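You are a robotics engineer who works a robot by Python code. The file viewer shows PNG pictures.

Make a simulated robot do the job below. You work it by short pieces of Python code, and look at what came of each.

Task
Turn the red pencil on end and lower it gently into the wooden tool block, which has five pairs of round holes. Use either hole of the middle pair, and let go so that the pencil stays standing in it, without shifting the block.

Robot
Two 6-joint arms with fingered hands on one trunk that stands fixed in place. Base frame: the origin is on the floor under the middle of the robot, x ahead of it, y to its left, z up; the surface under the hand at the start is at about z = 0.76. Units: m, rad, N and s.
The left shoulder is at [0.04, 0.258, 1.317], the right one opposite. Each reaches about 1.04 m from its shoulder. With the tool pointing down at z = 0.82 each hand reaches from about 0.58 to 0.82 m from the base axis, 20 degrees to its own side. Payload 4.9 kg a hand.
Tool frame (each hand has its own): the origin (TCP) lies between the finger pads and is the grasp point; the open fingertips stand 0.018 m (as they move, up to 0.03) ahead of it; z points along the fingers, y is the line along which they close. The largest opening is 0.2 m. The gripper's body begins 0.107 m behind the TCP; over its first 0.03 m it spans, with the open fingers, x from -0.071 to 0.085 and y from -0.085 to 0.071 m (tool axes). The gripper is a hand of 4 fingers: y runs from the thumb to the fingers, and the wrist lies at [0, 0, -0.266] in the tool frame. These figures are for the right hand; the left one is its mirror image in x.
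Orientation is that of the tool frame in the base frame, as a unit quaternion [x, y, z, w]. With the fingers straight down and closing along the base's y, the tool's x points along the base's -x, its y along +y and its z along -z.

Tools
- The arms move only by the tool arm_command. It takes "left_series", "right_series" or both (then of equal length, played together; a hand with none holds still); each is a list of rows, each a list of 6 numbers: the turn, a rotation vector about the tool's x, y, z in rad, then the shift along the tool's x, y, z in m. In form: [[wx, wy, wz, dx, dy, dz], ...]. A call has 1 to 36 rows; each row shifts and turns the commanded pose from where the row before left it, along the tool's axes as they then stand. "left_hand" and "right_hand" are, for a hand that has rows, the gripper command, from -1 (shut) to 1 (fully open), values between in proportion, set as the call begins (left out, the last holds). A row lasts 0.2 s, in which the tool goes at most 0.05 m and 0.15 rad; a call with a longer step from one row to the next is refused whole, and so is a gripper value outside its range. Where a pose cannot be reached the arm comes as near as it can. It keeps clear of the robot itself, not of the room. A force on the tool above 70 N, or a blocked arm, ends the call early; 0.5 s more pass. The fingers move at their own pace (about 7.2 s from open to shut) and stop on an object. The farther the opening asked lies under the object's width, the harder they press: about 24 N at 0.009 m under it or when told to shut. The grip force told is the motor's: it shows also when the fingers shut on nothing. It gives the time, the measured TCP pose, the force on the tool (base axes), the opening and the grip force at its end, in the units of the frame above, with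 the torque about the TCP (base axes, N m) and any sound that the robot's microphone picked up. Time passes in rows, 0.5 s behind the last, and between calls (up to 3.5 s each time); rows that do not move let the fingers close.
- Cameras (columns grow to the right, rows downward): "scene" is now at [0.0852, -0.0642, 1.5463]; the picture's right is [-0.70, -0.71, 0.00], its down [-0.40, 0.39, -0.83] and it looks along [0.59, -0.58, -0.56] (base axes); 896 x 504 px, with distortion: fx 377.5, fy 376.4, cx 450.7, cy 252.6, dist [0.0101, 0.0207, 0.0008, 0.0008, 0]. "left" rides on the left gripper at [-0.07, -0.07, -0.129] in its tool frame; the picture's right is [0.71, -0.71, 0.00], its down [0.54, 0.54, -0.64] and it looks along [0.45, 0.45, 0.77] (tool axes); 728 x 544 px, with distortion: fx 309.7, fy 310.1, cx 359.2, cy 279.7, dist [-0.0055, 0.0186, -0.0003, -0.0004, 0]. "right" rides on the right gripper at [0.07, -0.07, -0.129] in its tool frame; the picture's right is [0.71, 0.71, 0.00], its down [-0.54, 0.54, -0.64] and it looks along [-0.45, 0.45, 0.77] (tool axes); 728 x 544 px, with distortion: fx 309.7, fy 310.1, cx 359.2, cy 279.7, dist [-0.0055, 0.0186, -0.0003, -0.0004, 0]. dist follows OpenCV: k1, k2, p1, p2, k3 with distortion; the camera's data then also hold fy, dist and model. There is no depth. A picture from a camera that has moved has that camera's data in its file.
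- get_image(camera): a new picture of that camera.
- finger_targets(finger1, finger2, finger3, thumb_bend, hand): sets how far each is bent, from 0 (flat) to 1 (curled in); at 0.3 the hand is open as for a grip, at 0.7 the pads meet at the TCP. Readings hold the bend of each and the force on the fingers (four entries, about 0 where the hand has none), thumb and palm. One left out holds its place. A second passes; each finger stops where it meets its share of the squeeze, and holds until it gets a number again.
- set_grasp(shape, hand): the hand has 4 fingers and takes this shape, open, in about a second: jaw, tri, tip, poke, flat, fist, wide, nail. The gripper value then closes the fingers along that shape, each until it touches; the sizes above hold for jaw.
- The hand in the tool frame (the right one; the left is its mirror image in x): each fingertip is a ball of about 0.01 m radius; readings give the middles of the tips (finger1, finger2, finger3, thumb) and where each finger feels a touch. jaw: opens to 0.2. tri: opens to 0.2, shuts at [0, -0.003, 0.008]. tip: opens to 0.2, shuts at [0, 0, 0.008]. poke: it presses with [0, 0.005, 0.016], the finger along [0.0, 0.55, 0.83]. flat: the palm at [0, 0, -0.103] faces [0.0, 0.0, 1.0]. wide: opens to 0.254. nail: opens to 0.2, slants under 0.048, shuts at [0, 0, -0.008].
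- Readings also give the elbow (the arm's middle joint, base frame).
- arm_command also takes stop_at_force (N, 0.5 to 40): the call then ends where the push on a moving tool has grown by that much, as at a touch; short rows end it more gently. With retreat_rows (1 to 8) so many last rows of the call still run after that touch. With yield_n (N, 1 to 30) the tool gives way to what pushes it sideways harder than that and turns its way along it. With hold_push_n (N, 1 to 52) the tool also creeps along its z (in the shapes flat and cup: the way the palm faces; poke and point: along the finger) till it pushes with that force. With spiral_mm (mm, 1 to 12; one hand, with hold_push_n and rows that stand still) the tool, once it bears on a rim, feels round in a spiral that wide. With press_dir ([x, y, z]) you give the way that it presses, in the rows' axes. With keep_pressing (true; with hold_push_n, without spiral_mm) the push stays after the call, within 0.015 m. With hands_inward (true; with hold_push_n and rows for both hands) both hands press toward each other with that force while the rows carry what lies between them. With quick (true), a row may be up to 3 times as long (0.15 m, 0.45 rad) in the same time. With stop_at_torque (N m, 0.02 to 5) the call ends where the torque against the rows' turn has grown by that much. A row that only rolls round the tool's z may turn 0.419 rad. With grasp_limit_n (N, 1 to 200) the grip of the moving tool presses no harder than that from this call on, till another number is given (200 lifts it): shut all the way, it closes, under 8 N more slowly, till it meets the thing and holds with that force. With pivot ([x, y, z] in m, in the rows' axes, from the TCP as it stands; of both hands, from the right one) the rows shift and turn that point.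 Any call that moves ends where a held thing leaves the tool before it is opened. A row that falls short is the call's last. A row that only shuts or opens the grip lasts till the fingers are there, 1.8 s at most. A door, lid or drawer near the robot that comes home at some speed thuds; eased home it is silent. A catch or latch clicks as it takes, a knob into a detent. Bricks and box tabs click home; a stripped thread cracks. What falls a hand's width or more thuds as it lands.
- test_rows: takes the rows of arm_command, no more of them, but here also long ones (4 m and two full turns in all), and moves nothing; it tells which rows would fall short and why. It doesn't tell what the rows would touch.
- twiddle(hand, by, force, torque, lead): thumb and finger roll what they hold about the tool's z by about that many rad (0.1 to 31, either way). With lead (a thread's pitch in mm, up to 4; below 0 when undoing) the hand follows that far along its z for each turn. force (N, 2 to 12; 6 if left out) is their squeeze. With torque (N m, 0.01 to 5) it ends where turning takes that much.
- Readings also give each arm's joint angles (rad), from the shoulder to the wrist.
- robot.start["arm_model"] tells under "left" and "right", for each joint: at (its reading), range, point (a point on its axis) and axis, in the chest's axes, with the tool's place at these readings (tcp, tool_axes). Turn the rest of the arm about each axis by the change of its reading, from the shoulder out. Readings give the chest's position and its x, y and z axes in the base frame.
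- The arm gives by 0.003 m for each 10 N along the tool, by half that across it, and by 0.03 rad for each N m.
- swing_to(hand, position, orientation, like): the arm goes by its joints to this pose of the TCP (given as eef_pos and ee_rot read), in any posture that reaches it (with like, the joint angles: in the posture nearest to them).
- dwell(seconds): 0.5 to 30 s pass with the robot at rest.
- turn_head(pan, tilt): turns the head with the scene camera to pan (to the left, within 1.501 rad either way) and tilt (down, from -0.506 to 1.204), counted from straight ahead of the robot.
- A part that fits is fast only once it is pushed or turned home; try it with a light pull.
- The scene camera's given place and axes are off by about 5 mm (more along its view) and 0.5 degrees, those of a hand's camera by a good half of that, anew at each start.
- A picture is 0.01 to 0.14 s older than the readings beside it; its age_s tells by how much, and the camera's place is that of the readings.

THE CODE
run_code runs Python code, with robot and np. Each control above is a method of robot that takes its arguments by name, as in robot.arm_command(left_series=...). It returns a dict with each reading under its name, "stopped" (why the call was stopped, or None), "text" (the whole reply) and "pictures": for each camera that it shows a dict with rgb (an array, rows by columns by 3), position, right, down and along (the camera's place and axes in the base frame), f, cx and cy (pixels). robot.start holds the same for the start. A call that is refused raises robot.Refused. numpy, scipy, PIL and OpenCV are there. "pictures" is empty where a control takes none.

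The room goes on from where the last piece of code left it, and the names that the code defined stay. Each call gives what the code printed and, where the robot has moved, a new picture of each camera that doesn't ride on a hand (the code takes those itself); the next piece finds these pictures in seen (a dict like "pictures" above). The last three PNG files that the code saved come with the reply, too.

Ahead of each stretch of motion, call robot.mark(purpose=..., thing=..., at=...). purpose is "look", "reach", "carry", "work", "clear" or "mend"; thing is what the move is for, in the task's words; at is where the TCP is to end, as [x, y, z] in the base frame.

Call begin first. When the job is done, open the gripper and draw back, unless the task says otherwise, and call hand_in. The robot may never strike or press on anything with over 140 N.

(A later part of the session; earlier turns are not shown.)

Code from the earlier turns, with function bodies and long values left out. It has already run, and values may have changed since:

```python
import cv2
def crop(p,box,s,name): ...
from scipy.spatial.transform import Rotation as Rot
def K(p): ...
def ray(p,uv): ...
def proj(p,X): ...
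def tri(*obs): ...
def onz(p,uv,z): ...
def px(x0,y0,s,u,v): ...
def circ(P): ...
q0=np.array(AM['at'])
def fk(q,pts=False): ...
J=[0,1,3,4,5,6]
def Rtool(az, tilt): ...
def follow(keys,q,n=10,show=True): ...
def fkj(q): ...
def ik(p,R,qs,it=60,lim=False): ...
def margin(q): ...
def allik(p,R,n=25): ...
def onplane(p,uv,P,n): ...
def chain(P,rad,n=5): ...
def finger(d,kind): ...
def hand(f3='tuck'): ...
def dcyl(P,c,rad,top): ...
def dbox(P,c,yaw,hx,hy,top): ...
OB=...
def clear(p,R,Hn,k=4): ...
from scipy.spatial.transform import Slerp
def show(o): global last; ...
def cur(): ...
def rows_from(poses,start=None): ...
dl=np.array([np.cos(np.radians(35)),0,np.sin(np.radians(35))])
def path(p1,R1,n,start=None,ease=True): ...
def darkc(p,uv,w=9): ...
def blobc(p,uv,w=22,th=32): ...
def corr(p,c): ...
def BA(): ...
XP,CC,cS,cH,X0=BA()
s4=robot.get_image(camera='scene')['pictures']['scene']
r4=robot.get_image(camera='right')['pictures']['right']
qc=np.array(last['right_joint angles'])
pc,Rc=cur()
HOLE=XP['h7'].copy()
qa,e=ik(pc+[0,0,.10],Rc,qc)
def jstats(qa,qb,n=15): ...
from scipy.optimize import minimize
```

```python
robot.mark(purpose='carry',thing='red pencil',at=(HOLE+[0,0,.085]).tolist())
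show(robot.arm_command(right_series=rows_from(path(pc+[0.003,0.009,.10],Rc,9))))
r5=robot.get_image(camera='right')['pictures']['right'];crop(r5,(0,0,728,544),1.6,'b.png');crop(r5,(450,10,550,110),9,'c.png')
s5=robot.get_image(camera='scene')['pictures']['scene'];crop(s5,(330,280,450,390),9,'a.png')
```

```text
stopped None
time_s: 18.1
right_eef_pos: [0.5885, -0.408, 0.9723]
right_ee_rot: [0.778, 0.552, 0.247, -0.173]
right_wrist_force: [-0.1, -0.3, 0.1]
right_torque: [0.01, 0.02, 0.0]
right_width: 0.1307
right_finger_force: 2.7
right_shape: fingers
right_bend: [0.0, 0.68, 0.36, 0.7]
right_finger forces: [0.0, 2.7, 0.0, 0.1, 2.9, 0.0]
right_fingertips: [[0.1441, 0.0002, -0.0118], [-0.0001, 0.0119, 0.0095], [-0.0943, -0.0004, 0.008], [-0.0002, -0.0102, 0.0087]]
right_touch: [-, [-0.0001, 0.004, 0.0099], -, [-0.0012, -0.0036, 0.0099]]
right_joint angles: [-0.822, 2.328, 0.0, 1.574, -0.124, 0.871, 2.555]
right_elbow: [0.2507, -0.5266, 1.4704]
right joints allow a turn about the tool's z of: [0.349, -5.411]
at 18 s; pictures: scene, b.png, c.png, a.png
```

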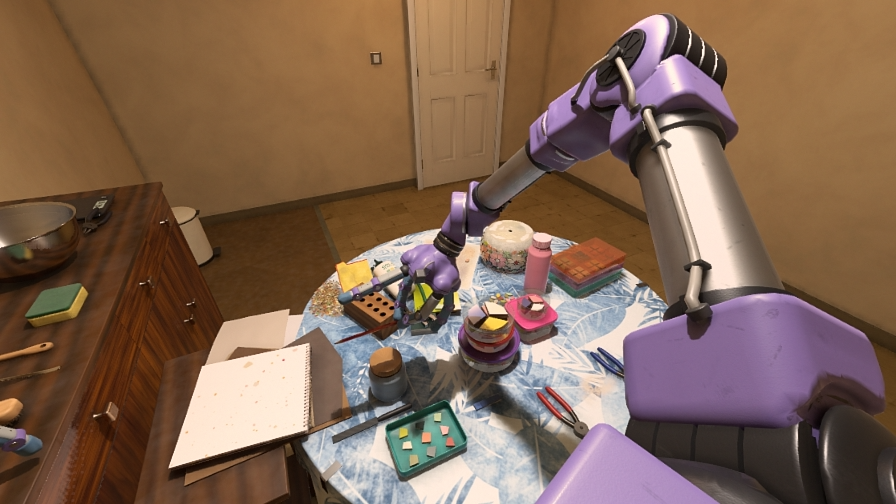

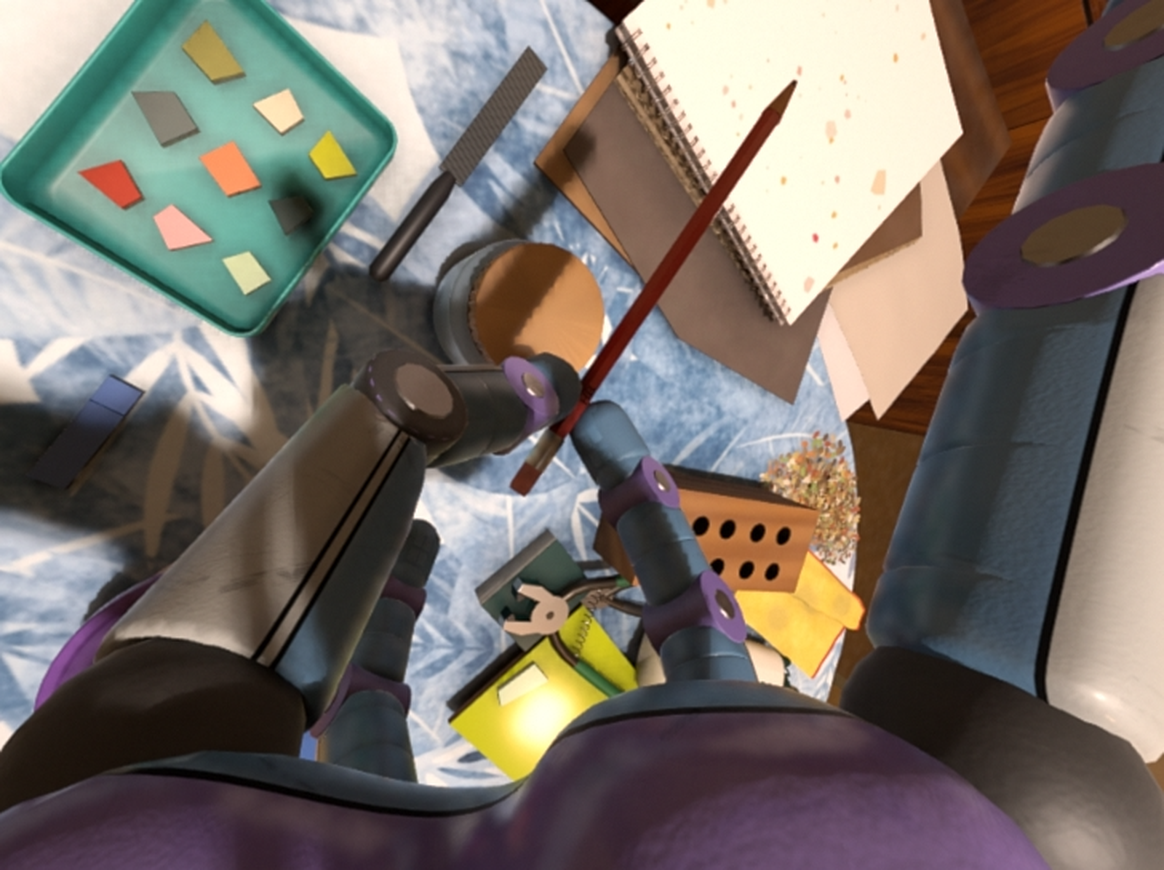

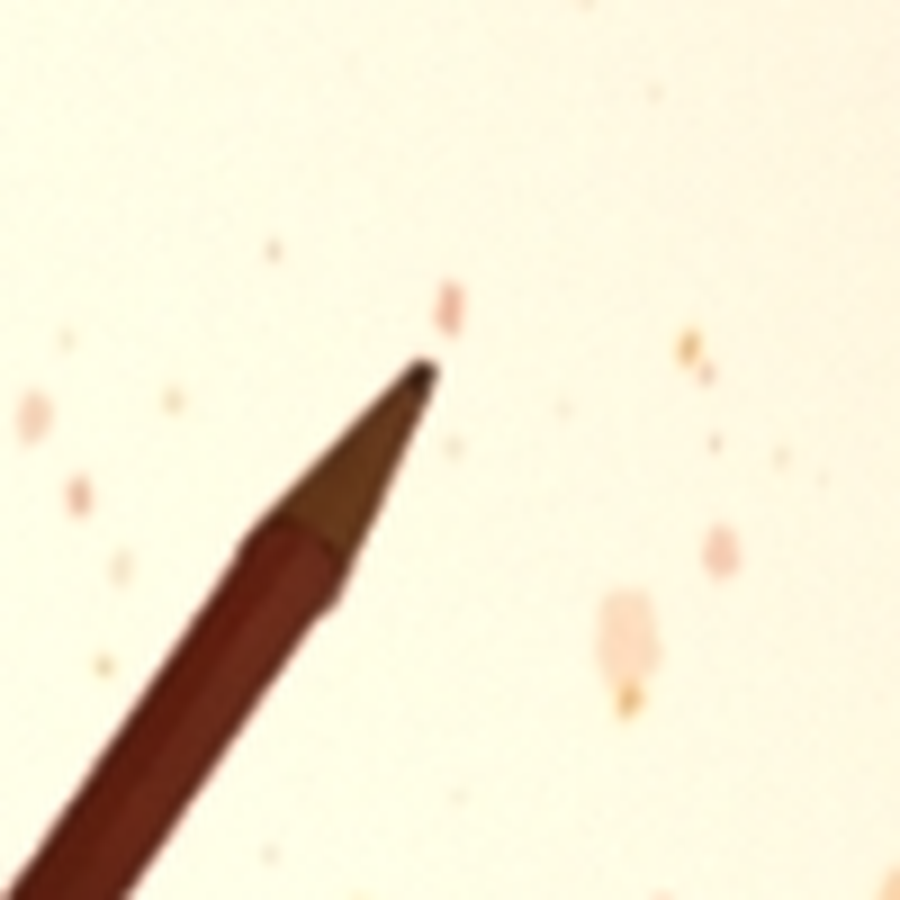

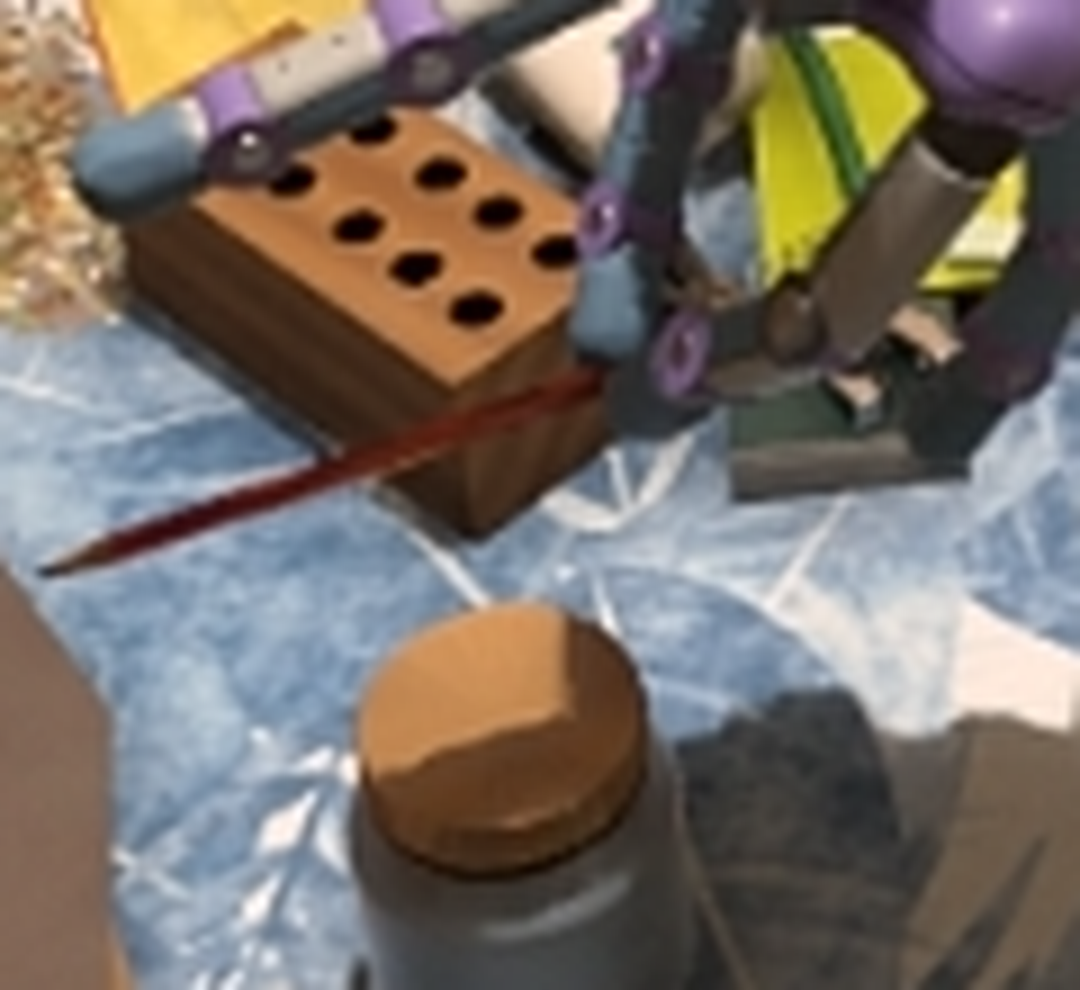

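```python
p5,R5=cur();qa=np.array(last['right_joint angles'])
X,e=tri((corr(s5,cS),px(330,280,9,37,573)),(corr(r5,cH),px(450,10,9,429,362)))
TIP=R5.T@(X-p5);PINT=np.array([-.0006,.0002,.0099]);d=TIP-PINT;print(X,e,TIP,np.linalg.norm(d),d/np.linalg.norm(d),np.degrees(np.arctan2(d[2],d[0])))
def onsphere(p,uv,c,L):
    o,d=ray(p,uv);b=d@(o-c);return o+d*(-b+np.sqrt(b*b-np.sum((o-c)**2)+L*L))
print(R5.T@(onsphere(corr(r5,cH),px(450,10,9,429,362),p5+R5@PINT,.1405)-p5))
for phi,seed in ((-30,[.55,.22,0,1.51,.18,-1.43,-.68]),(-20,[.55,.22,0,1.51,.18,-1.43,-.68]),(18,[.55,.6,0,1.33,-2.5,1.27,.7])):
    qb,e=ik(HOLE+[0,0,.22],Rtool(180+phi,-55),seed);print(phi,qb,'direct',np.round(jstats(qa,qb),3))
    if phi>0: continue
    for q in ([-.7,2.3,0,1.7,.5,.6,1.0],[-.7,2.3,0,1.7,1.0,.6,.3],[-.7,2.3,0,1.7,1.0,.6,-.3],[-.65,2.3,0,1.8,1.4,.6,-.3],[-.6,2.25,0,1.9,1.6,.5,0],[-.7,2.35,0,1.7,1.5,.45,-.5]):
        q=np.array(q);print(q,fkj(q)[0],fkj(q)[1]@dl,np.round(jstats(qa,q),3),np.round(jstats(q,qb),3))
```

```text
[ 0.634  -0.268   0.9633] [0.0004, 0.0004] [ 0.1153 -0.0035  0.0919] 0.1420169897435415 [ 0.816  -0.0257  0.5775] 35.28673954922152
[ 0.1146 -0.0043  0.0902]
-30 [ 0.5829  0.2184  0.      1.5146  0.1973 -1.4661 -0.6851] direct [0.298 0.718 3.143 0.    0.887]
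[-0.7  2.3  0.   1.7  0.5  0.6  1. ] [ 0.6684 -0.3694  1.0581] [-0.2586  0.9132 -0.3149] [0.007 0.124 1.283 0.    0.966] [0.274 0.678 1.998 0.022 0.888]
[-0.7  2.3  0.   1.7  1.   0.6  0.3] [ 0.7145 -0.3803  1.1026] [-0.1356  0.8712 -0.4719] [0.022 0.19  1.646 0.    0.966] [0.256 0.627 1.553 0.03  0.879]
[-0.7  2.3  0.   1.7  1.   0.6 -0.3] [ 0.7145 -0.3803  1.1026] [-0.1133  0.5462 -0.83  ] [0.022 0.19  2.206 0.    0.966] [0.256 0.627 1.333 0.03  0.878]
[-0.65  2.3   0.    1.8   1.4   0.6  -0.3 ] [ 0.7234 -0.364   1.138 ] [-0.0105  0.7957 -0.6056] [0.034 0.232 1.964 0.    0.966] [0.215 0.563 1.31  0.023 0.885]
[-0.6   2.25  0.    1.9   1.6   0.5   0.  ] [ 0.7039 -0.3552  1.129 ] [ 0.0665  0.9597 -0.2731] [0.032 0.216 1.554 0.    0.966] [0.184 0.502 1.54  0.016 0.893]
[-0.7   2.35  0.    1.7   1.5   0.45 -0.5 ] [ 0.7513 -0.4196  1.1117] [ 0.0206  0.5718 -0.8202] [0.039 0.233 2.127 0.    0.966] [0.254 0.591 0.973 0.04  0.868]
-20 [ 0.5451  0.3128  0.      1.5522  0.4063 -1.3997 -0.8532] direct [0.286 0.695 3.13  0.    0.89 ]
[-0.7  2.3  0.   1.7  0.5  0.6  1. ] [ 0.6684 -0.3694  1.0581] [-0.2586  0.9132 -0.3149] [0.007 0.124 1.283 0.    0.966] [0.26  0.646 1.946 0.015 0.894]
[-0.7  2.3  0.   1.7  1.   0.6  0.3] [ 0.7145 -0.3803  1.1026] [-0.1356  0.8712 -0.4719] [0.022 0.19  1.646 0.    0.966] [0.243 0.591 1.499 0.022 0.887]
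[-0.7  2.3  0.   1.7  1.   0.6 -0.3] [ 0.7145 -0.3803  1.1026] [-0.1133  0.5462 -0.83  ] [0.022 0.19  2.206 0.    0.966] [0.243 0.591 1.234 0.022 0.886]
[-0.65  2.3   0.    1.8   1.4   0.6  -0.3 ] [ 0.7234 -0.364   1.138 ] [-0.0105  0.7957 -0.6056] [0.034 0.232 1.964 0.    0.966] [0.204 0.526 1.228 0.013 0.895]
[-0.6   2.25  0.    1.9   1.6   0.5   0.  ] [ 0.7039 -0.3552  1.129 ] [ 0.0665  0.9597 -0.2731] [0.032 0.216 1.554 0.    0.966] [0.175 0.466 1.492 0.008 0.899]
[-0.7   2.35  0.    1.7   1.5   0.45 -0.5 ] [ 0.7513 -0.4196  1.1117] [ 0.0206  0.5718 -0.8202] [0.039 0.233 2.127 0.    0.966] [0.239 0.551 0.879 0.028 0.879]
18 [ 0.5758  0.5862  0.      1.3661 -2.5723  1.2888  0.758 ] direct [0.179 0.48  2.56  0.    0.869]
at 18 s; pictures: none, as the robot has not moved
```

```python
def handp():
    Hn=hand();Hn['pencil']=chain([PINT,TIP],.004,8);return Hn
OB['bottle']=lambda P:dcyl(P,[.59,-.95],.05,.98);OB['pinktub']=lambda P:dcyl(P,[.5,-.8],.1,.89);OB['clutter']=lambda P:dcyl(P,[.83,-.65],.15,.82)
for phi,h in ((15,.22),(18,.22),(18,.24),(22,.24)):
    qb,e=ik(HOLE+[-.008,-.002,h],Rtool(180+phi,-55),[.55,.6,0,1.33,-2.5,1.27,.7])
    print(phi,h,qb,np.round(jstats(qa,qb),3),min(clear(*fkj(qa+(qb-qa)*s)[:2],handp(),1) for s in np.linspace(0,1,41)),[ (q.round(2),round(margin(q),2)) for q in allik(HOLE+[-.008,-.002,h],Rtool(180+phi,-55)) if q[1]>1.5])
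qb,e=ik(HOLE+[-.008,-.002,.23],Rtool(195,-55),qb)
for s in np.linspace(0,1,11):
    p,R=fkj(qa+(qb-qa)*s)[:2];print(round(s,1),p.round(3),(p+R@TIP).round(3),clear(p,R,handp(),2))
```

```text
15 0.22 [ 0.5357  0.5973  0.      1.4279 -2.6139  1.27    0.8545] [0.168 0.458 2.529 0.    0.865] [(0.028, 'f1', 'stack')] [(array([-0.94,  2.54,  0.  ,  1.43, -1.49, -0.4 ,  2.51]), np.float64(0.02)), (array([-0.94,  2.54,  0.  ,  1.43,  1.45,  0.4 , -0.84]), np.float64(0.02))]
18 0.22 [ 0.5511  0.6066  0.      1.3946 -2.5546  1.285   0.7731] [0.172 0.462 2.559 0.    0.87 ] [(0.025, 'f1', 'stack')] [(array([-0.95,  2.54,  0.  ,  1.39, -1.61, -0.46,  2.62]), np.float64(0.03)), (array([-0.95,  2.54,  0.  ,  1.39,  1.3 ,  0.46, -0.75]), np.float64(0.03))]
18 0.24 [ 0.5749  0.615   0.      1.4092 -2.5718  1.3247  0.7806] [0.168 0.458 2.561 0.    0.884] [(0.034, 'f1', 'stack')] [(array([-0.9 ,  2.53,  0.  ,  1.41,  1.22,  0.43, -0.68]), np.float64(0.04)), (array([-0.9 ,  2.53,  0.  ,  1.41, -1.7 , -0.43,  2.68]), np.float64(0.04))]
22 0.24 [ 0.5994  0.6234  0.      1.36   -2.5043  1.3525  0.6705] [0.175 0.466 2.603 0.    0.89 ] [(0.031, 'f1', 'stack')] [(array([-0.93,  2.52,  0.  ,  1.36,  1.06,  0.52, -0.61]), np.float64(0.05)), (array([-0.93,  2.52,  0.  ,  1.36, -1.81, -0.52,  2.8 ]), np.float64(0.05))]
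0.0 [ 0.589 -0.408  0.973] [ 0.634 -0.268  0.964] [(0.054, 'f3', 'stack'), (0.082, 'f3', 'lid')]
0.1 [ 0.587 -0.46   1.005] [ 0.608 -0.315  0.992] [(0.041, 'f3', 'stack'), (0.112, 'f3', 'purple')]
0.2 [ 0.582 -0.505  1.023] [ 0.581 -0.36   0.999] [(0.055, 'f3', 'stack'), (0.09, 'th', 'stack')]
0.3 [ 0.58  -0.541  1.028] [ 0.562 -0.401  0.987] [(0.076, 'th', 'stack'), (0.081, 'f3', 'stack')]
0.4 [ 0.584 -0.566  1.024] [ 0.555 -0.436  0.962] [(0.068, 'th', 'stack'), (0.093, 'pencil', 'stack')]
0.5 [ 0.598 -0.579  1.015] [ 0.564 -0.464  0.93 ] [(0.06, 'th', 'stack'), (0.072, 'pencil', 'stack')]
0.6 [ 0.624 -0.58   1.005] [ 0.59  -0.483  0.9  ] [(0.057, 'f1', 'stack'), (0.067, 'th', 'stack')]
0.7 [ 0.66  -0.568  1.   ] [ 0.632 -0.493  0.877] [(0.033, 'f1', 'stack'), (0.074, 'cam', 'stack')]
0.8 [ 0.705 -0.544  1.005] [ 0.687 -0.493  0.868] [(0.045, 'f1', 'stack'), (0.06, 'pencil', 'block')]
0.9 [ 0.756 -0.508  1.024] [ 0.751 -0.482  0.879] [(0.044, 'pencil', 'block'), (0.065, 'pencil', 'clutter')]
1.0 [ 0.808 -0.461  1.061] [ 0.818 -0.462  0.914] [(0.079, 'pencil', 'block'), (0.097, 'pencil', 'clutter')]
at 18 s; pictures: none, as the robot has not moved
```

```python
pb=np.array([.808,-.42,1.075]);Rb=Rtool(200,-55)
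qb,e=ik(pb,Rb,qb);cl=min(clear(*fkj(qa+(qb-qa)*s)[:2],handp(),1) for s in np.linspace(0,1,41));js=jstats(qa,qb)
print(qb,np.round(js,3),cl,[(q.round(2),round(margin(q),2)) for q in allik(pb,Rb)])
assert cl[0][0]>.035
try:
    show(robot.swing_to(hand='right',position=pb.tolist(),orientation=Rot.from_matrix(Rb).as_quat().tolist(),like=qb.tolist()))
    r6=robot.get_image(camera='right')['pictures']['right'];crop(r6,(0,0,728,544),1.6,'b.png')
    s6=robot.get_image(camera='scene')['pictures']['scene'];crop(s6,(280,170,470,370),5,'a.png')
except robot.Refused as ex: print('refused',ex)
```

```text
[ 0.5733  0.5569  0.      1.4642 -2.6387  1.3708  0.7848] [0.157 0.461 2.584 0.    0.876] [(0.041, 'f3', 'stack')] [(array([ 0.57,  0.56,  0.  ,  1.46,  1.28, -1.37, -1.58]), np.float64(0.96)), (array([-0.89,  2.58,  0.  ,  1.46, -1.59, -0.43,  2.61]), np.float64(-0.02)), (array([-0.89,  2.58,  0.  ,  1.46,  1.33,  0.43, -0.76]), np.float64(-0.02)), (array([ 0.57,  0.56,  0.  ,  1.46, -2.64,  1.37,  0.78]), np.float64(0.22))]
refused it found no way there; nothing moved
at 18 s; pictures: scene
```

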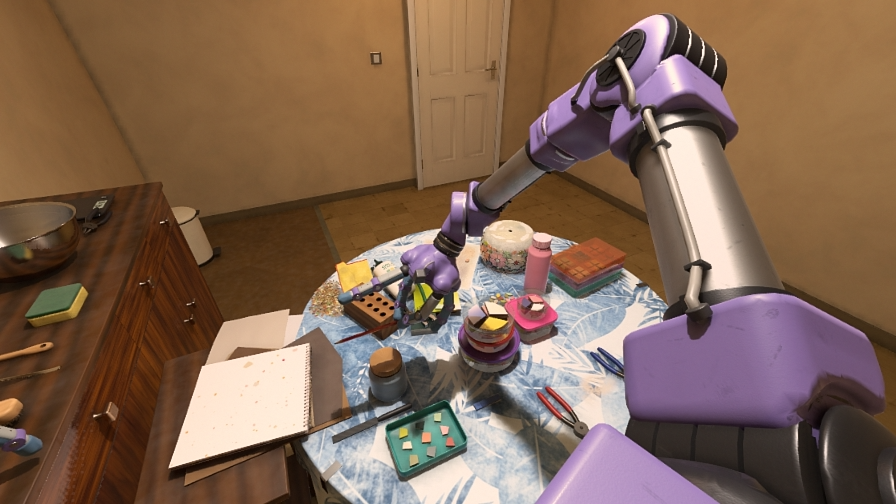

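```python
def tryswing(pb,Rb,seed):
    qb,e=ik(np.array(pb),Rb,seed);cl=min(clear(*fkj(qa+(qb-qa)*s)[:2],handp(),1) for s in np.linspace(0.15,1,31));js=jstats(qa,qb)
    hi=[round(margin(q),2) for q in allik(np.array(pb),Rb) if q[1]>1.5]
    print(pb,qb.round(2),np.round(js,3),cl,hi)
    if cl[0][0]<.035 or (hi and max(hi)>-0.01) or margin(qb)<.05: print(' skipped');return False
    try:
        show(robot.swing_to(hand='right',position=list(map(float,pb)),orientation=Rot.from_matrix(Rb).as_quat().tolist(),like=qb.tolist()));return True
    except robot.Refused as ex: print(' refused',ex);return False
done=False
for pb,az,tl in (([.808,-.41,1.12],205,-55),([.80,-.39,1.12],210,-60),([.79,-.38,1.16],212,-65),([.77,-.36,1.18],215,-70)):
    if tryswing(pb,Rtool(az,tl),qb): done=True;break
if done:
    r6=robot.get_image(camera='right')['pictures']['right'];crop(r6,(0,0,728,544),1.6,'b.png')
    s6=robot.get_image(camera='scene')['pictures']['scene'];crop(s6,(280,170,470,370),5,'a.png')
```

```text
[0.808, -0.41, 1.12] [ 0.66  0.57  0.    1.44 -2.62  1.5   0.68] [0.158 0.468 2.639 0.    0.911] [(0.053, 'f3', 'stack')] [np.float64(-0.01), np.float64(-0.01)]
 refused it found no way there; nothing moved
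[0.8, -0.39, 1.12] [ 0.6   0.59  0.    1.47 -2.44  1.4   0.63] [0.149 0.447 2.718 0.    0.917] [(0.054, 'f3', 'stack')] [np.float64(0.01)]
 skipped
[0.79, -0.38, 1.16] [ 0.59  0.63  0.    1.53 -2.32  1.35  0.65] [0.136 0.427 2.77  0.    0.948] [(0.057, 'f3', 'stack')] [np.float64(0.06), np.float64(0.06)]
 skipped
[0.77, -0.36, 1.18] [ 0.53  0.68  0.    1.61 -2.16  1.25  0.66] [0.118 0.4   2.83  0.    0.963] [(0.057, 'f3', 'stack')] [np.float64(0.11), np.float64(0.11)]
 skipped
at 18 s; pictures: scene
```

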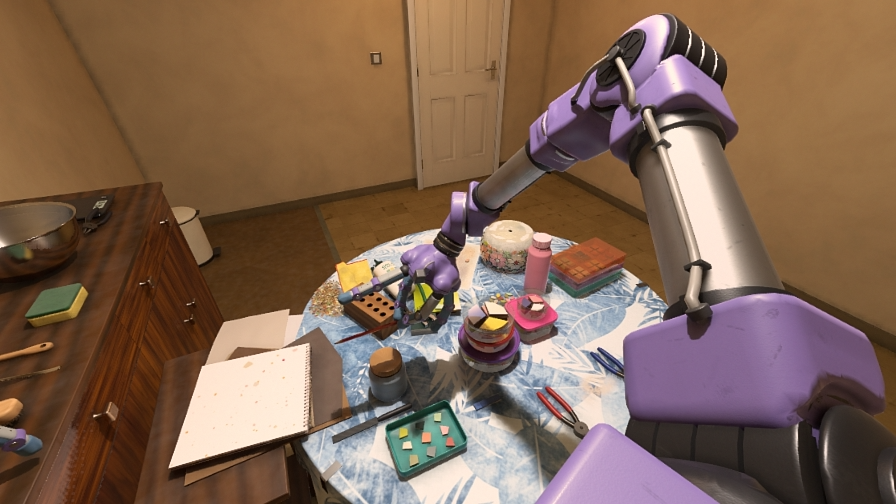

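```python
done=False
for pb,az,tl in (([.81,-.385,1.11],210,-60),([.82,-.37,1.11],213,-63),([.82,-.34,1.12],218,-68),([.82,-.31,1.14],222,-72)):
    if tryswing(pb,Rtool(az,tl),qb): done=True;break
if done:
    r6=robot.get_image(camera='right')['pictures']['right'];crop(r6,(0,0,728,544),1.6,'b.png')
    s6=robot.get_image(camera='scene')['pictures']['scene'];crop(s6,(260,150,470,370),5,'a.png')
```

```text
[0.81, -0.385, 1.11] [ 0.62  0.56  0.    1.43 -2.46  1.39  0.6 ] [0.156 0.469 2.716 0.    0.908] [(0.054, 'f3', 'stack')] [np.float64(-0.02), np.float64(-0.02)]
 refused it found no way there; nothing moved
[0.82, -0.37, 1.11] [ 0.63  0.53  0.    1.39 -2.39  1.35  0.53] [0.166 0.494 2.759 0.    0.91 ] [(0.058, 'f3', 'stack')] [np.float64(-0.05), np.float64(-0.05)]
 refused it found no way there; nothing moved
[0.82, -0.34, 1.12] [ 0.63  0.51  0.    1.37 -2.26  1.32  0.43] [0.165 0.505 2.83  0.    0.92 ] [(0.06, 'f3', 'stack')] [np.float64(-0.07), np.float64(-0.07)]
 refused it found no way there; nothing moved
[0.82, -0.31, 1.14] [ 0.65  0.47  0.    1.37 -2.2   1.33  0.37] [0.163 0.521 2.884 0.    0.934] [(0.062, 'f3', 'stack')] [np.float64(-0.1), np.float64(-0.1)]
 refused it found no way there; nothing moved
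at 18 s; pictures: scene
```

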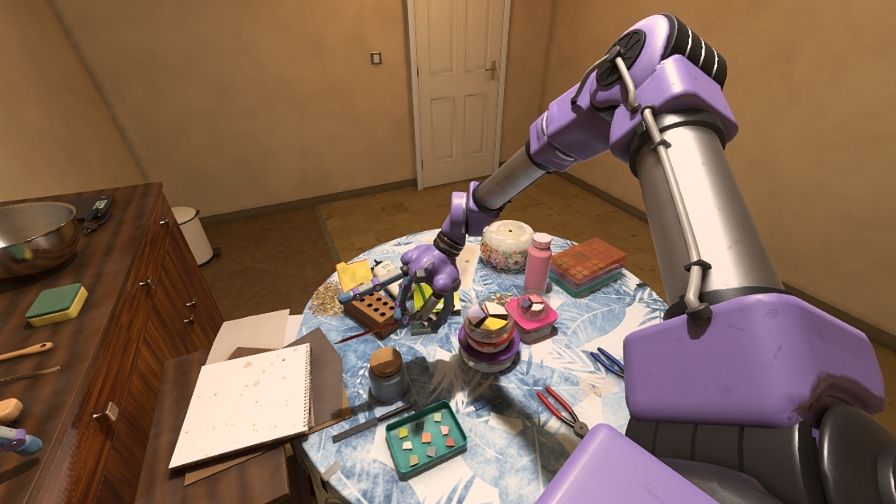

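```python
def odev(qa,qb,n=21):
    Rs=Rot.from_matrix([fkj(qa+(qb-qa)*s)[1] for s in np.linspace(0,1,n)]);sl=Slerp([0,1],Rs[[0,-1]])(np.linspace(0,1,n))
    return (Rs*sl.inv()).magnitude().max()
qacc=np.array([-0.654, 2.332, 0.0, 1.576, -0.382, 1.056, 2.655]);qrej=np.array([0.4915,0.8128,0,1.5775,-2.6505,2.3721,2.725])
for n,a,b,Hn in (('acc',q0,qacc,hand('wide')),('rej',q0,qrej,hand('wide')),('rej2',qa,np.array([0.65,0.47,0,1.37,-2.2,1.33,0.37]),handp())):
    print(n,np.round(jstats(a,b,31),3),odev(a,b),min(clear(*fkj(a+(b-a)*s)[:2],Hn,1) for s in np.linspace(0,1,41)))
    for s in np.linspace(0,1,6):
        p,R,_,P=fkj(a+(b-a)*s);print('   tcp',p.round(2),'elbow',P[2].round(2),'wrist',P[4].round(2))
for az,tl,p in ((200,-55,[.808,-.42,1.075]),(200,-55,[.816,-.459,.91]),(150,-55,[.816,-.459,.91])):
    print(robot.test_rows(right_series=rows_from([(p,Rtool(az,tl))]))['text'])
```

```text
acc [0.021 0.185 1.383 0.    0.913] 0.02055272695307294 [(0.056, 'f3', 'stack')]
   tcp [ 0.49 -0.55  1.  ] elbow [ 0.13 -0.6   1.44] wrist [ 0.49 -0.55  1.27]
   tcp [ 0.49 -0.52  1.01] elbow [ 0.15 -0.59  1.46] wrist [ 0.5  -0.56  1.27]
   tcp [ 0.5  -0.49  1.01] elbow [ 0.17 -0.57  1.47] wrist [ 0.51 -0.56  1.27]
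   tcp [ 0.52 -0.47  1.02] elbow [ 0.18 -0.56  1.49] wrist [ 0.52 -0.56  1.27]
   tcp [ 0.55 -0.44  1.04] elbow [ 0.2  -0.54  1.49] wrist [ 0.54 -0.56  1.27]
   tcp [ 0.58 -0.41  1.05] elbow [ 0.22 -0.53  1.5 ] wrist [ 0.55 -0.55  1.28]
rej [0.029 0.228 1.434 0.    0.913] 0.16859093217355922 [(0.048, 'f3', 'stack')]
   tcp [ 0.49 -0.55  1.  ] elbow [ 0.13 -0.6   1.44] wrist [ 0.49 -0.55  1.27]
   tcp [ 0.49 -0.58  1.02] elbow [ 0.09 -0.62  1.38] wrist [ 0.47 -0.59  1.28]
   tcp [ 0.49 -0.58  1.02] elbow [ 0.07 -0.63  1.3 ] wrist [ 0.47 -0.61  1.28]
   tcp [ 0.51 -0.55  1.01] elbow [ 0.09 -0.62  1.22] wrist [ 0.48 -0.61  1.27]
   tcp [ 0.54 -0.49  1.02] elbow [ 0.13 -0.58  1.15] wrist [ 0.51 -0.59  1.26]
   tcp [ 0.59 -0.41  1.05] elbow [ 0.19 -0.53  1.11] wrist [ 0.55 -0.55  1.28]
rej2 [0.163 0.523 2.889 0.    0.935] 0.23505413183449017 [(0.048, 'f3', 'stack')]
   tcp [ 0.59 -0.41  0.97] elbow [ 0.25 -0.53  1.47] wrist [ 0.54 -0.55  1.19]
   tcp [ 0.59 -0.5   1.04] elbow [ 0.14 -0.6   1.42] wrist [ 0.49 -0.65  1.24]
   tcp [ 0.6  -0.55  1.05] elbow [ 0.07 -0.63  1.31] wrist [ 0.46 -0.69  1.22]
   tcp [ 0.64 -0.53  1.05] elbow [ 0.08 -0.61  1.19] wrist [ 0.47 -0.68  1.18]
   tcp [ 0.73 -0.45  1.06] elbow [ 0.16 -0.54  1.09] wrist [ 0.54 -0.61  1.17]
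   tcp [ 0.82 -0.31  1.14] elbow [ 0.27 -0.43  1.07] wrist [ 0.63 -0.48  1.22]
right hand would fall short: row 1 (row 1: joint 2 at its end (1 is at the shoulder); short by 0.092 m and 0.942 rad; another posture of the arm reaches the last pose)
right fingertips at the last pose, as now bent (base frame): [[0.721, -0.45, 0.964], [0.811, -0.405, 1.07], [0.865, -0.398, 1.149], [0.817, -0.427, 1.071]]
right hand would fall short: row 1 (row 1: joint 2 at its end (1 is at the shoulder); short by 0.119 m and 1.239 rad; another posture of the arm reaches the last pose)
right fingertips at the last pose, as now bent (base frame): [[0.729, -0.489, 0.799], [0.819, -0.444, 0.905], [0.873, -0.437, 0.984], [0.825, -0.466, 0.906]]
right hand would fall short: row 1 (row 1: joint 2 at its end (1 is at the shoulder); short by 0.185 m and 1.501 rad; another posture of the arm reaches the last pose)
right fingertips at the last pose, as now bent (base frame): [[0.736, -0.412, 0.8], [0.828, -0.452, 0.905], [0.868, -0.488, 0.984], [0.816, -0.471, 0.906]]
at 18 s; pictures: scene
```

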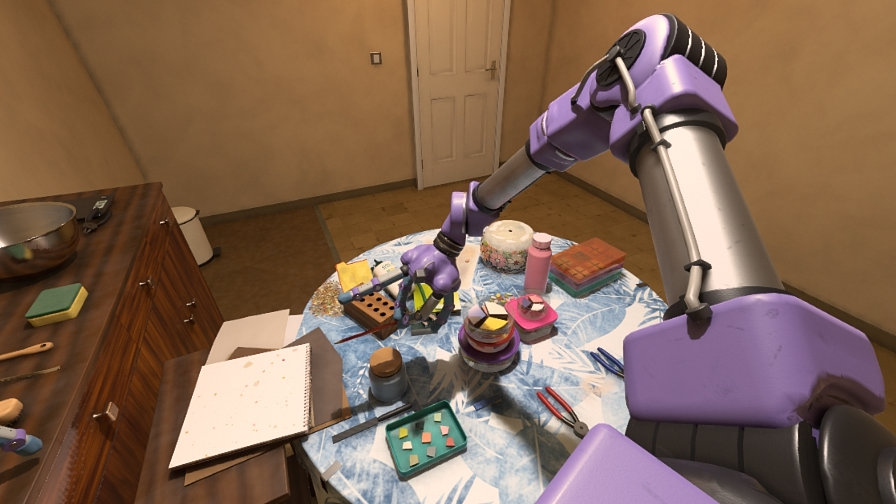

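```python
Hn=handp();HP=np.array([s[0] for S_ in Hn.values() for s in S_])[::2];HR=np.array([s[1] for S_ in Hn.values() for s in S_])[::2]
def minclear(qa,qb,n=9):
    P=np.vstack([(lambda p,R:HP@R.T+p)(*fkj(qa+(qb-qa)*s)[:2]) for s in np.linspace(0,1,n)]);ra=np.tile(HR,n)
    return min((OB[k](P)-ra).min() for k in ('stack','lid','block'))
qE,e=ik(HOLE+[-.006,.004,.19],Rtool(150,-55),[.55,.22,0,1.51,.18,-1.43,-.68])
def unpack(x):
    q=np.zeros(7);q[J]=x[:6];q2=np.zeros(7);q2[J]=x[6:];return q,q2
def cost(x):
    q,q2=unpack(x);a=jstats(qa,q,6);b=jstats(q,q2,11);c=jstats(q2,qE,5)
    return a[1]+b[1]+c[1]+.15*(a[2]+b[2]+c[2])+.01*np.sum((q-qa)**2)+.01*np.sum((q2-q)**2)+.05*np.sum((qE-q2)**2)
def cons(x):
    q,q2=unpack(x);b=jstats(q,q2,11)
    return np.array([.12-b[0],.015-b[3],margin(q)-.15,q[1]-2.05,q[5]-.42,.5-q2[1],-.6-q2[5],minclear(q,q2)-.12])
for x0 in ([-0.52,2.13,2.1,2.0,.45,.2,.6,.3,1.6,.3,-1.5,-.7],[-0.5,2.13,2.0,.5,.45,1.0,.6,.45,1.8,1.3,-1.5,-.7]):
    s=minimize(cost,x0,method='SLSQP',constraints=dict(type='ineq',fun=cons),options=dict(maxiter=60,eps=1e-3))
    q,q2=unpack(s.x);print(s.fun,cons(s.x));print(' mid',q,fkj(q)[0],fkj(q)[1][:,2],fkj(q)[1]@dl,'\n end',q2,fkj(q2)[0],fkj(q2)[1][:,2],fkj(q2)[1]@dl)
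    print(np.round(jstats(qa,q),3),np.round(jstats(q,q2),3),np.round(jstats(q2,qE),3))
```

```text
1.012785980114976 [ 0.0526  0.015   0.3656  0.      0.0001  0.014   0.5456 -0.0003]
 mid [-0.6085  2.05    0.      1.8084  0.063   0.4201  1.9063] [ 0.6217 -0.3947  1.02  ] [ 0.5604  0.5249 -0.6407] [ 0.0822  0.9966 -0.007 ] 
 end [ 0.0794  0.486   0.      2.0842  0.2304 -1.1456  0.0265] [ 0.6931 -0.4251  1.0892] [ 0.9191 -0.2674 -0.2896] [ 0.5025  0.4076 -0.7625]
[0.003 0.06  0.727 0.    0.966] [0.068 0.191 1.571 0.    0.98 ] [0.026 0.151 0.73  0.    0.876]
1.0078307986682409 [ 0.0563  0.015   0.3656  0.      0.      0.0019  0.4264 -0.0052]
 mid [-0.5943  2.05    0.      1.8197 -0.0483  0.42    2.0888] [ 0.6164 -0.3924  1.019 ] [ 0.5403  0.5188 -0.6625] [0.1215 0.9925 0.0105] 
 end [ 0.0283  0.4981  0.      2.0871  0.2144 -1.0264  0.0233] [ 0.6905 -0.4114  1.0782] [ 0.9424 -0.2092 -0.2611] [ 0.5083  0.4579 -0.7293]
[0.004 0.057 0.649 0.    0.966] [0.064 0.178 1.611 0.    0.972] [0.027 0.154 0.781 0.    0.876]
at 18 s; pictures: none, as the robot has not moved
```

```python
done=False
for q2 in ([.25,.40,0,1.9,.22,-1.3,-.3],[.12,.45,0,2.05,.23,-1.2,-.1]):
    q2=np.array(q2);p,R=fkj(q2)[:2]
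    if tryswing(p.round(4),R,q2): done=True;break
if done:
    r6=robot.get_image(camera='right')['pictures']['right'];crop(r6,(0,0,728,544),1.6,'b.png')
    s6=robot.get_image(camera='scene')['pictures']['scene'];crop(s6,(260,150,470,370),5,'a.png')
```

```text
[ 0.7318 -0.4676  1.0705] [ 0.25  0.4   0.    1.9   0.22 -1.3  -0.3 ] [0.141 0.381 2.583 0.    0.933] [(0.042, 'cam', 'stack')] []
 refused it found no way there; nothing moved
[ 0.7008 -0.4324  1.0842] [ 0.12  0.45  0.    2.05  0.23 -1.2  -0.1 ] [0.114 0.293 2.336 0.    0.959] [(0.06, 'f3', 'stack')] [np.float64(-0.13), np.float64(-0.13)]
 refused it found no way there; nothing moved
at 18 s; pictures: scene
```

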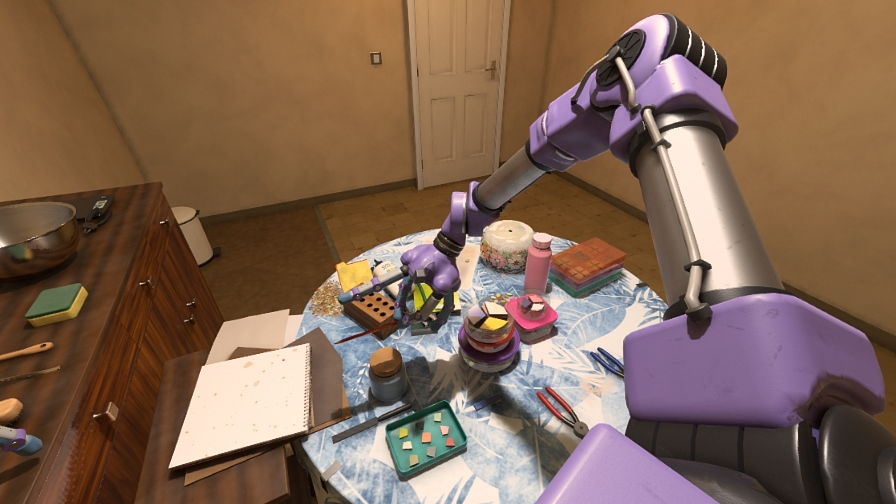

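```python
qm=np.array([-0.50,2.05,0,1.87,0.15,0.45,1.75])
poses=[fkj(qa+(qm-qa)*(s*s*(3-2*s)))[:2] for s in np.linspace(0,1,12)[1:]]
rw=rows_from(poses,start=fkj(qa)[:2]);print(poses[-1][0],np.linalg.norm(np.array(rw)[:,:3],axis=1).max(),minclear(qa,qm),minclear(qm,qm))
t_=robot.test_rows(right_series=rw)['text'];print(t_)
assert 'every row is in reach' in t_
show(robot.arm_command(right_series=rw))
qa=np.array(last['right_joint angles'])
done=False
if last['stopped'] is None and last['right_finger_force']>1:
  for q2 in ([.40,.33,0,1.8,.22,-1.4,-.5],[.28,.40,0,1.92,.22,-1.3,-.3],[.15,.45,0,2.05,.23,-1.2,-.1]):
    q2=np.array(q2);p,R=fkj(q2)[:2]
    if tryswing(p.round(4),R,q2): done=True;break
r6=robot.get_image(camera='right')['pictures']['right'];crop(r6,(0,0,728,544),1.6,'b.png')
```

```text
[ 0.6302 -0.3538  1.0848] 0.11997817137243078 0.05434681556986283 0.17542357461381958
every row is in reach
right fingertips at the last pose, as now bent (base frame): [[0.562, -0.245, 1.152], [0.644, -0.347, 1.089], [0.675, -0.425, 1.041], [0.627, -0.348, 1.073]]
stopped None
time_s: 20.6
right_eef_pos: [0.6309, -0.3538, 1.0842]
right_ee_rot: [0.531, 0.702, 0.471, 0.061]
right_wrist_force: [0.0, -0.4, -0.4]
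right_torque: [-0.03, 0.01, -0.03]
right_width: 0.1307
right_finger_force: 3.3
right_shape: fingers
right_bend: [0.0, 0.68, 0.36, 0.7]
right_finger forces: [0.0, 2.6, 0.0, 0.1, 2.8, 0.0]
right_fingertips: [[0.1441, 0.0002, -0.0118], [-0.0001, 0.0119, 0.0095], [-0.0943, -0.0004, 0.008], [-0.0002, -0.0102, 0.0087]]
right_touch: [-, [-0.0011, 0.0042, 0.0094], -, [-0.001, -0.0031, 0.0101]]
right_joint angles: [-0.504, 2.059, 0.0, 1.869, 0.168, 0.452, 1.737]
right_elbow: [0.1565, -0.5869, 1.4538]
right joints allow a turn about the tool's z of: [1.222, -4.712]
[ 0.7638 -0.47    1.0959] [ 0.4   0.33  0.    1.8   0.22 -1.4  -0.5 ] [0.127 0.407 2.193 0.    0.956] [(0.109, 'cam', 'stack')] []
 refused it found no way there; nothing moved
[ 0.7374 -0.4631  1.102 ] [ 0.28  0.4   0.    1.92  0.22 -1.3  -0.3 ] [0.084 0.308 1.949 0.    0.971] [(0.113, 'cam', 'stack')] []
 refused it found no way there; nothing moved
[ 0.7075 -0.4324  1.1041] [ 0.15  0.45  0.    2.05  0.23 -1.2  -0.1 ] [0.056 0.214 1.693 0.    0.985] [(0.126, 'f1', 'lid')] [np.float64(-0.13)]
 refused it found no way there; nothing moved
at 21 s; pictures: scene, b.png
```

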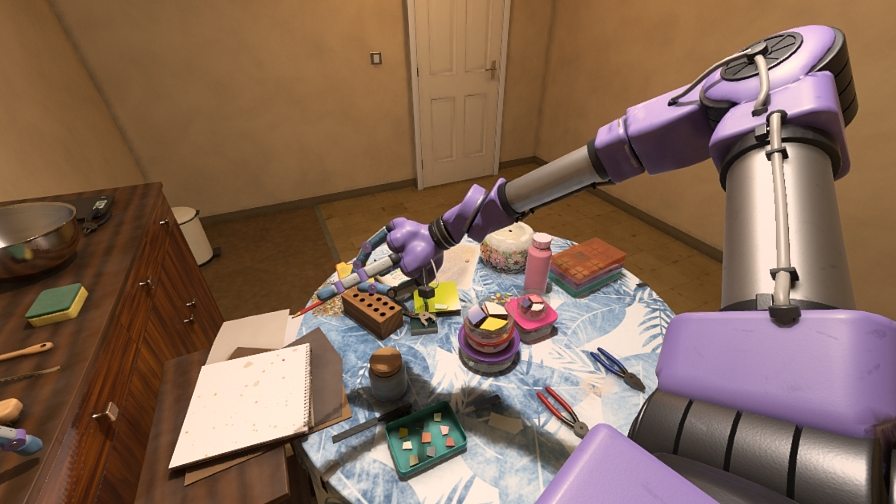

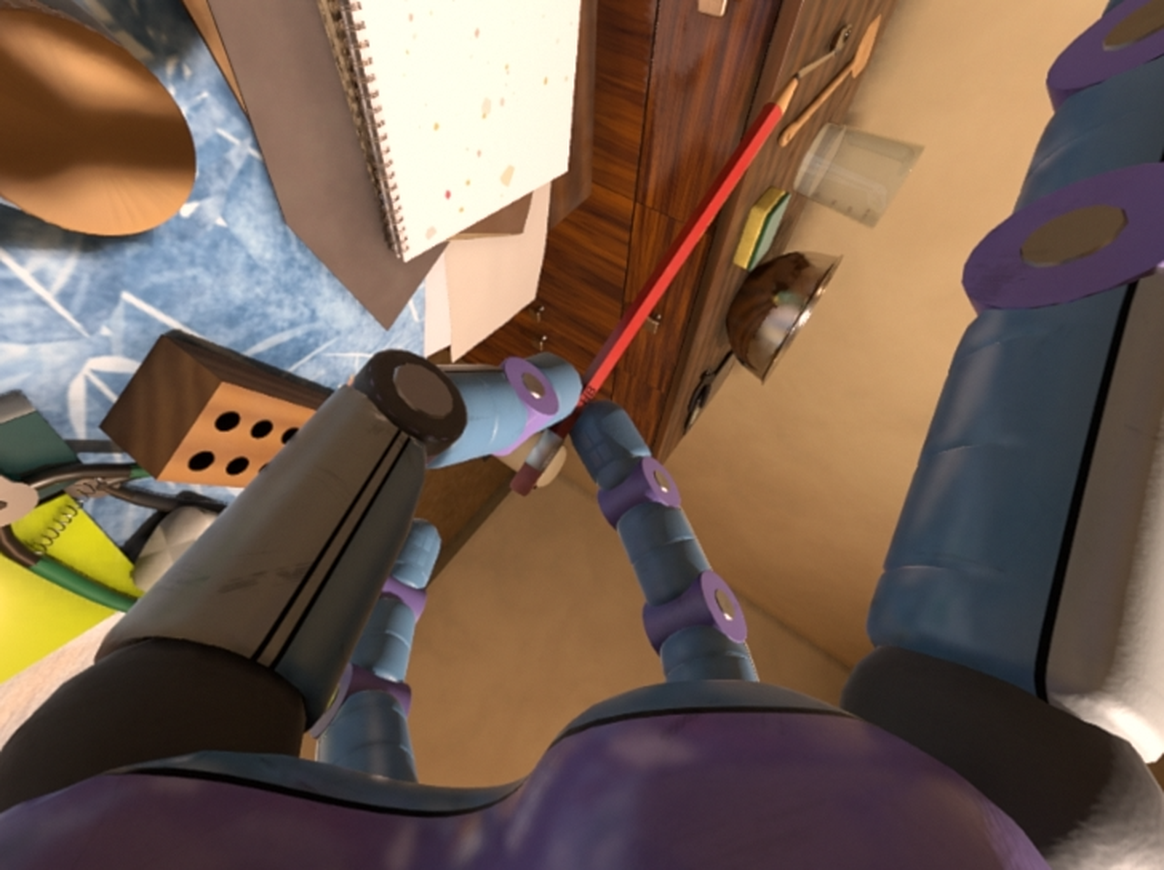

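```python
from scipy.interpolate import CubicSpline
def nullv(q):
    U,S_,Vt=np.linalg.svd(fkj(q)[2]);return Vt[-1],S_[-1]
qE1,e=ik(HOLE+[-.006,.004,.19],Rtool(148,-55),[0.55,0.22,0,1.51,2.5,1.43,1.64]);print(qE1)
qE2,e=ik(HOLE+[-.008,-.002,.19],Rtool(198,-55),[.55,.6,0,1.33,-2.5,1.27,.7]);print(qE2)
def jrows(Q): return rows_from([fkj(q)[:2] for q in Q[1:]],start=fkj(Q[0])[:2])
for name,qe in (('q6<0',qE),('q5>0',qE1),('q5<0',qE2)):
    Q=[qa+(qe-qa)*s for s in np.linspace(0,1,31)]
    s=(np.pi/2-qa[1])/(qe[1]-qa[1]);qs=qa+(qe-qa)*s;n,sv=nullv(qs);v=(qe-qa)[J];vm=v-n*(n@v)
    print(name,np.round(jstats(qa,qe),3),'qs',qs.round(2),'null',n.round(2),'minnorm v',vm.round(2))
    print(robot.test_rows(right_series=jrows(Q))['text'])
```

```text
[0.5423 0.1911 0.     1.5028 2.4465 1.4232 1.6795]
[ 0.5199  0.5916  0.      1.367  -2.5291  1.2268  0.7568]
q6<0 [0.241 0.623 2.499 0.    0.876] qs [-0.23  1.57  0.    1.78  0.17 -0.04  1.1 ] null [ 0.02 -0.03 -0.    0.7  -0.   -0.72] minnorm v [ 1.   -1.8  -0.35 -1.27 -1.85 -1.13]
every row is in reach
right fingertips at the last pose, as now bent (base frame): [[0.73, -0.41, 0.909], [0.823, -0.449, 1.015], [0.862, -0.486, 1.094], [0.81, -0.469, 1.016]]
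q5>0 [0.404 1.022 4.773 0.    0.876] qs [-0.23  1.57  0.    1.77  0.76  0.71  1.72] null [ 0.32 -0.42 -0.   -0.57 -0.37  0.51] minnorm v [ 1.23 -2.11 -0.37  1.94  0.75  0.24]
every row is in reach
right fingertips at the last pose, as now bent (base frame): [[0.732, -0.407, 0.909], [0.823, -0.45, 1.015], [0.861, -0.488, 1.094], [0.809, -0.469, 1.016]]
q5<0 [0.115 0.357 1.969 0.    0.876] qs [-0.16  1.57  0.    1.7  -0.73  0.71  1.41] null [ 0.28 -0.35 -0.   -0.76  0.2   0.43] minnorm v [ 0.29 -0.58 -0.5  -0.75  0.26 -2.09]
every row is in reach
right fingertips at the last pose, as now bent (base frame): [[0.72, -0.49, 0.909], [0.811, -0.448, 1.015], [0.866, -0.443, 1.094], [0.817, -0.47, 1.016]]
at 21 s; pictures: scene
```

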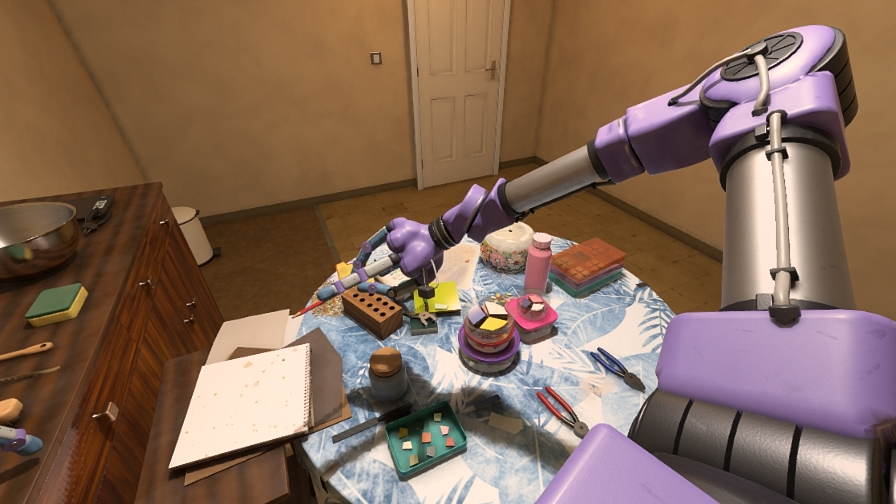

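```python
qF,e=ik(HOLE+[-.007,.004,.225],Rtool(148,-55),qE)
def bez(c,n,ease=True):
    S_=np.linspace(0,1,n+1)
    if ease:
        v=np.minimum(1,np.minimum(np.arange(n)+.7,n-np.arange(n)-.3)/4);S_=np.r_[0,np.cumsum(v)/v.sum()]
    return [(1-s)**2*qa+2*s*(1-s)*c+s*s*qF for s in S_]
def plen(x):
    c=np.zeros(7);c[J]=x;PR=[fkj(q)[:2] for q in bez(c,12,False)];P=np.array([a for a,b in PR])
    return 12*np.sum(np.diff(P,axis=0)**2)+12*.02*sum(np.sum(cv2.Rodrigues(a[1].T@b[1])[0]**2) for a,b in zip(PR[:-1],PR[1:]))+.03*np.sum((c-(qa+qF)/2)**2)
s=minimize(plen,((qa+qF)/2)[J]);c=np.zeros(7);c[J]=s.x
Q=bez(c,30)
for q in Q[::3]:
    p,R=fkj(q)[:2];print(q.round(2),p.round(3),(p+R@TIP).round(3),round(nullv(q)[1],3),clear(p,R,handp(),1))
rw=jrows(Q);print(np.linalg.norm(np.array(rw)[:,:3],axis=1).max(),np.linalg.norm(np.array(rw)[:,3:],axis=1).max())
ex=rows_from([(HOLE+[-.007,.004,.08],Rtool(148,-55))],start=fkj(qF)[:2])
print(robot.test_rows(right_series=rw+ex)['text'])
print(clear(HOLE+[-.007,.004,.08],Rtool(148,-55),hand(),5))
```

```text
[-0.5   2.06  0.    1.87  0.17  0.45  1.74] [ 0.631 -0.353  1.085] [ 0.632 -0.205  1.08 ] 0.03 [(0.173, 'f3', 'lid')]
[-0.47  1.93  0.    1.91  0.22  0.34  1.6 ] [ 0.634 -0.361  1.083] [ 0.641 -0.214  1.077] 0.017 [(0.177, 'th', 'lid')]
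[-0.4   1.64  0.    1.98  0.31  0.09  1.29] [ 0.643 -0.38   1.081] [ 0.667 -0.235  1.068] 0.001 [(0.164, 'body', 'stack')]
[-0.3   1.37  0.    2.02  0.38 -0.15  0.98] [ 0.655 -0.399  1.08 ] [ 0.7   -0.262  1.053] 0.005 [(0.154, 'body', 'stack')]
[-0.2   1.12  0.    2.03  0.42 -0.39  0.69] [ 0.672 -0.419  1.078] [ 0.735 -0.294  1.032] 0.027 [(0.144, 'cam', 'lid')]
[-0.08  0.9   0.    2.    0.44 -0.62  0.41] [ 0.692 -0.436  1.072] [ 0.767 -0.329  1.004] 0.063 [(0.126, 'cam', 'lid')]
[ 0.05  0.7   0.    1.95  0.42 -0.84  0.15] [ 0.716 -0.45   1.064] [ 0.794 -0.365  0.972] 0.105 [(0.117, 'cam', 'lid')]
[ 0.19  0.52  0.    1.87  0.38 -1.05 -0.1 ] [ 0.744 -0.458  1.055] [ 0.814 -0.398  0.94 ] 0.121 [(0.11, 'f1', 'lid')]
[ 0.34  0.37  0.    1.75  0.31 -1.24 -0.34] [ 0.773 -0.46   1.049] [ 0.823 -0.426  0.914] 0.123 [(0.079, 'pencil', 'block')]
[ 0.51  0.25  0.    1.61  0.22 -1.43 -0.55] [ 0.799 -0.457  1.051] [ 0.82  -0.452  0.905] 0.126 [(0.07, 'pencil', 'block')]
[ 0.58  0.2   0.    1.54  0.17 -1.51 -0.64] [ 0.809 -0.455  1.056] [ 0.815 -0.463  0.909] 0.128 [(0.074, 'pencil', 'block')]
0.09875917204883593 0.010150898350452258
every row is in reach
right fingertips at the last pose, as now bent (base frame): [[0.731, -0.407, 0.799], [0.822, -0.45, 0.905], [0.86, -0.488, 0.984], [0.808, -0.468, 0.906]]
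[(0.023, 'f1', 'block'), (0.024, 'f1', 'table'), (0.053, 'f1', 'jar'), (0.054, 'cam', 'lid'), (0.057, 'f1', 'lid')]
at 21 s; pictures: scene
```

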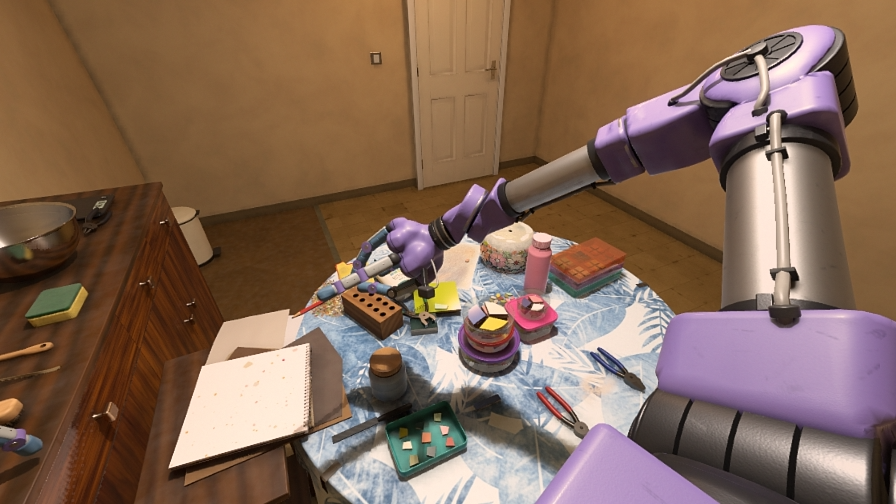

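```python
for n,dy in ((30,-.003),(30,.003),(20,0),(35,0),(35,-.002),(35,.002),(30,-.006)):
    Qn=bez(c,n);P=[fkj(q)[:2] for q in Qn]
    P=[(p+np.array([0,dy*min(1,i/4,(n-i)/10),0]),R) for i,(p,R) in enumerate(P)]
    print(n,dy,robot.test_rows(right_series=rows_from(P[1:],start=P[0])+ex)['text'].split('\n')[0][:300])
```

```text
30 -0.003 every row is in reach
30 0.003 every row is in reach
20 0 every row is in reach
35 0 every row is in reach
35 -0.002 every row is in reach
35 0.002 every row is in reach
30 -0.006 right hand would fall short: row 7, 21, 22, 23, 24, 25, 26, 27, 28, 29, 30, 31 (row 7: the arm can't take that pose from this posture; short by 0.007 m and 0.087 rad; another posture of the arm reaches the last pose)
at 21 s; pictures: scene
```

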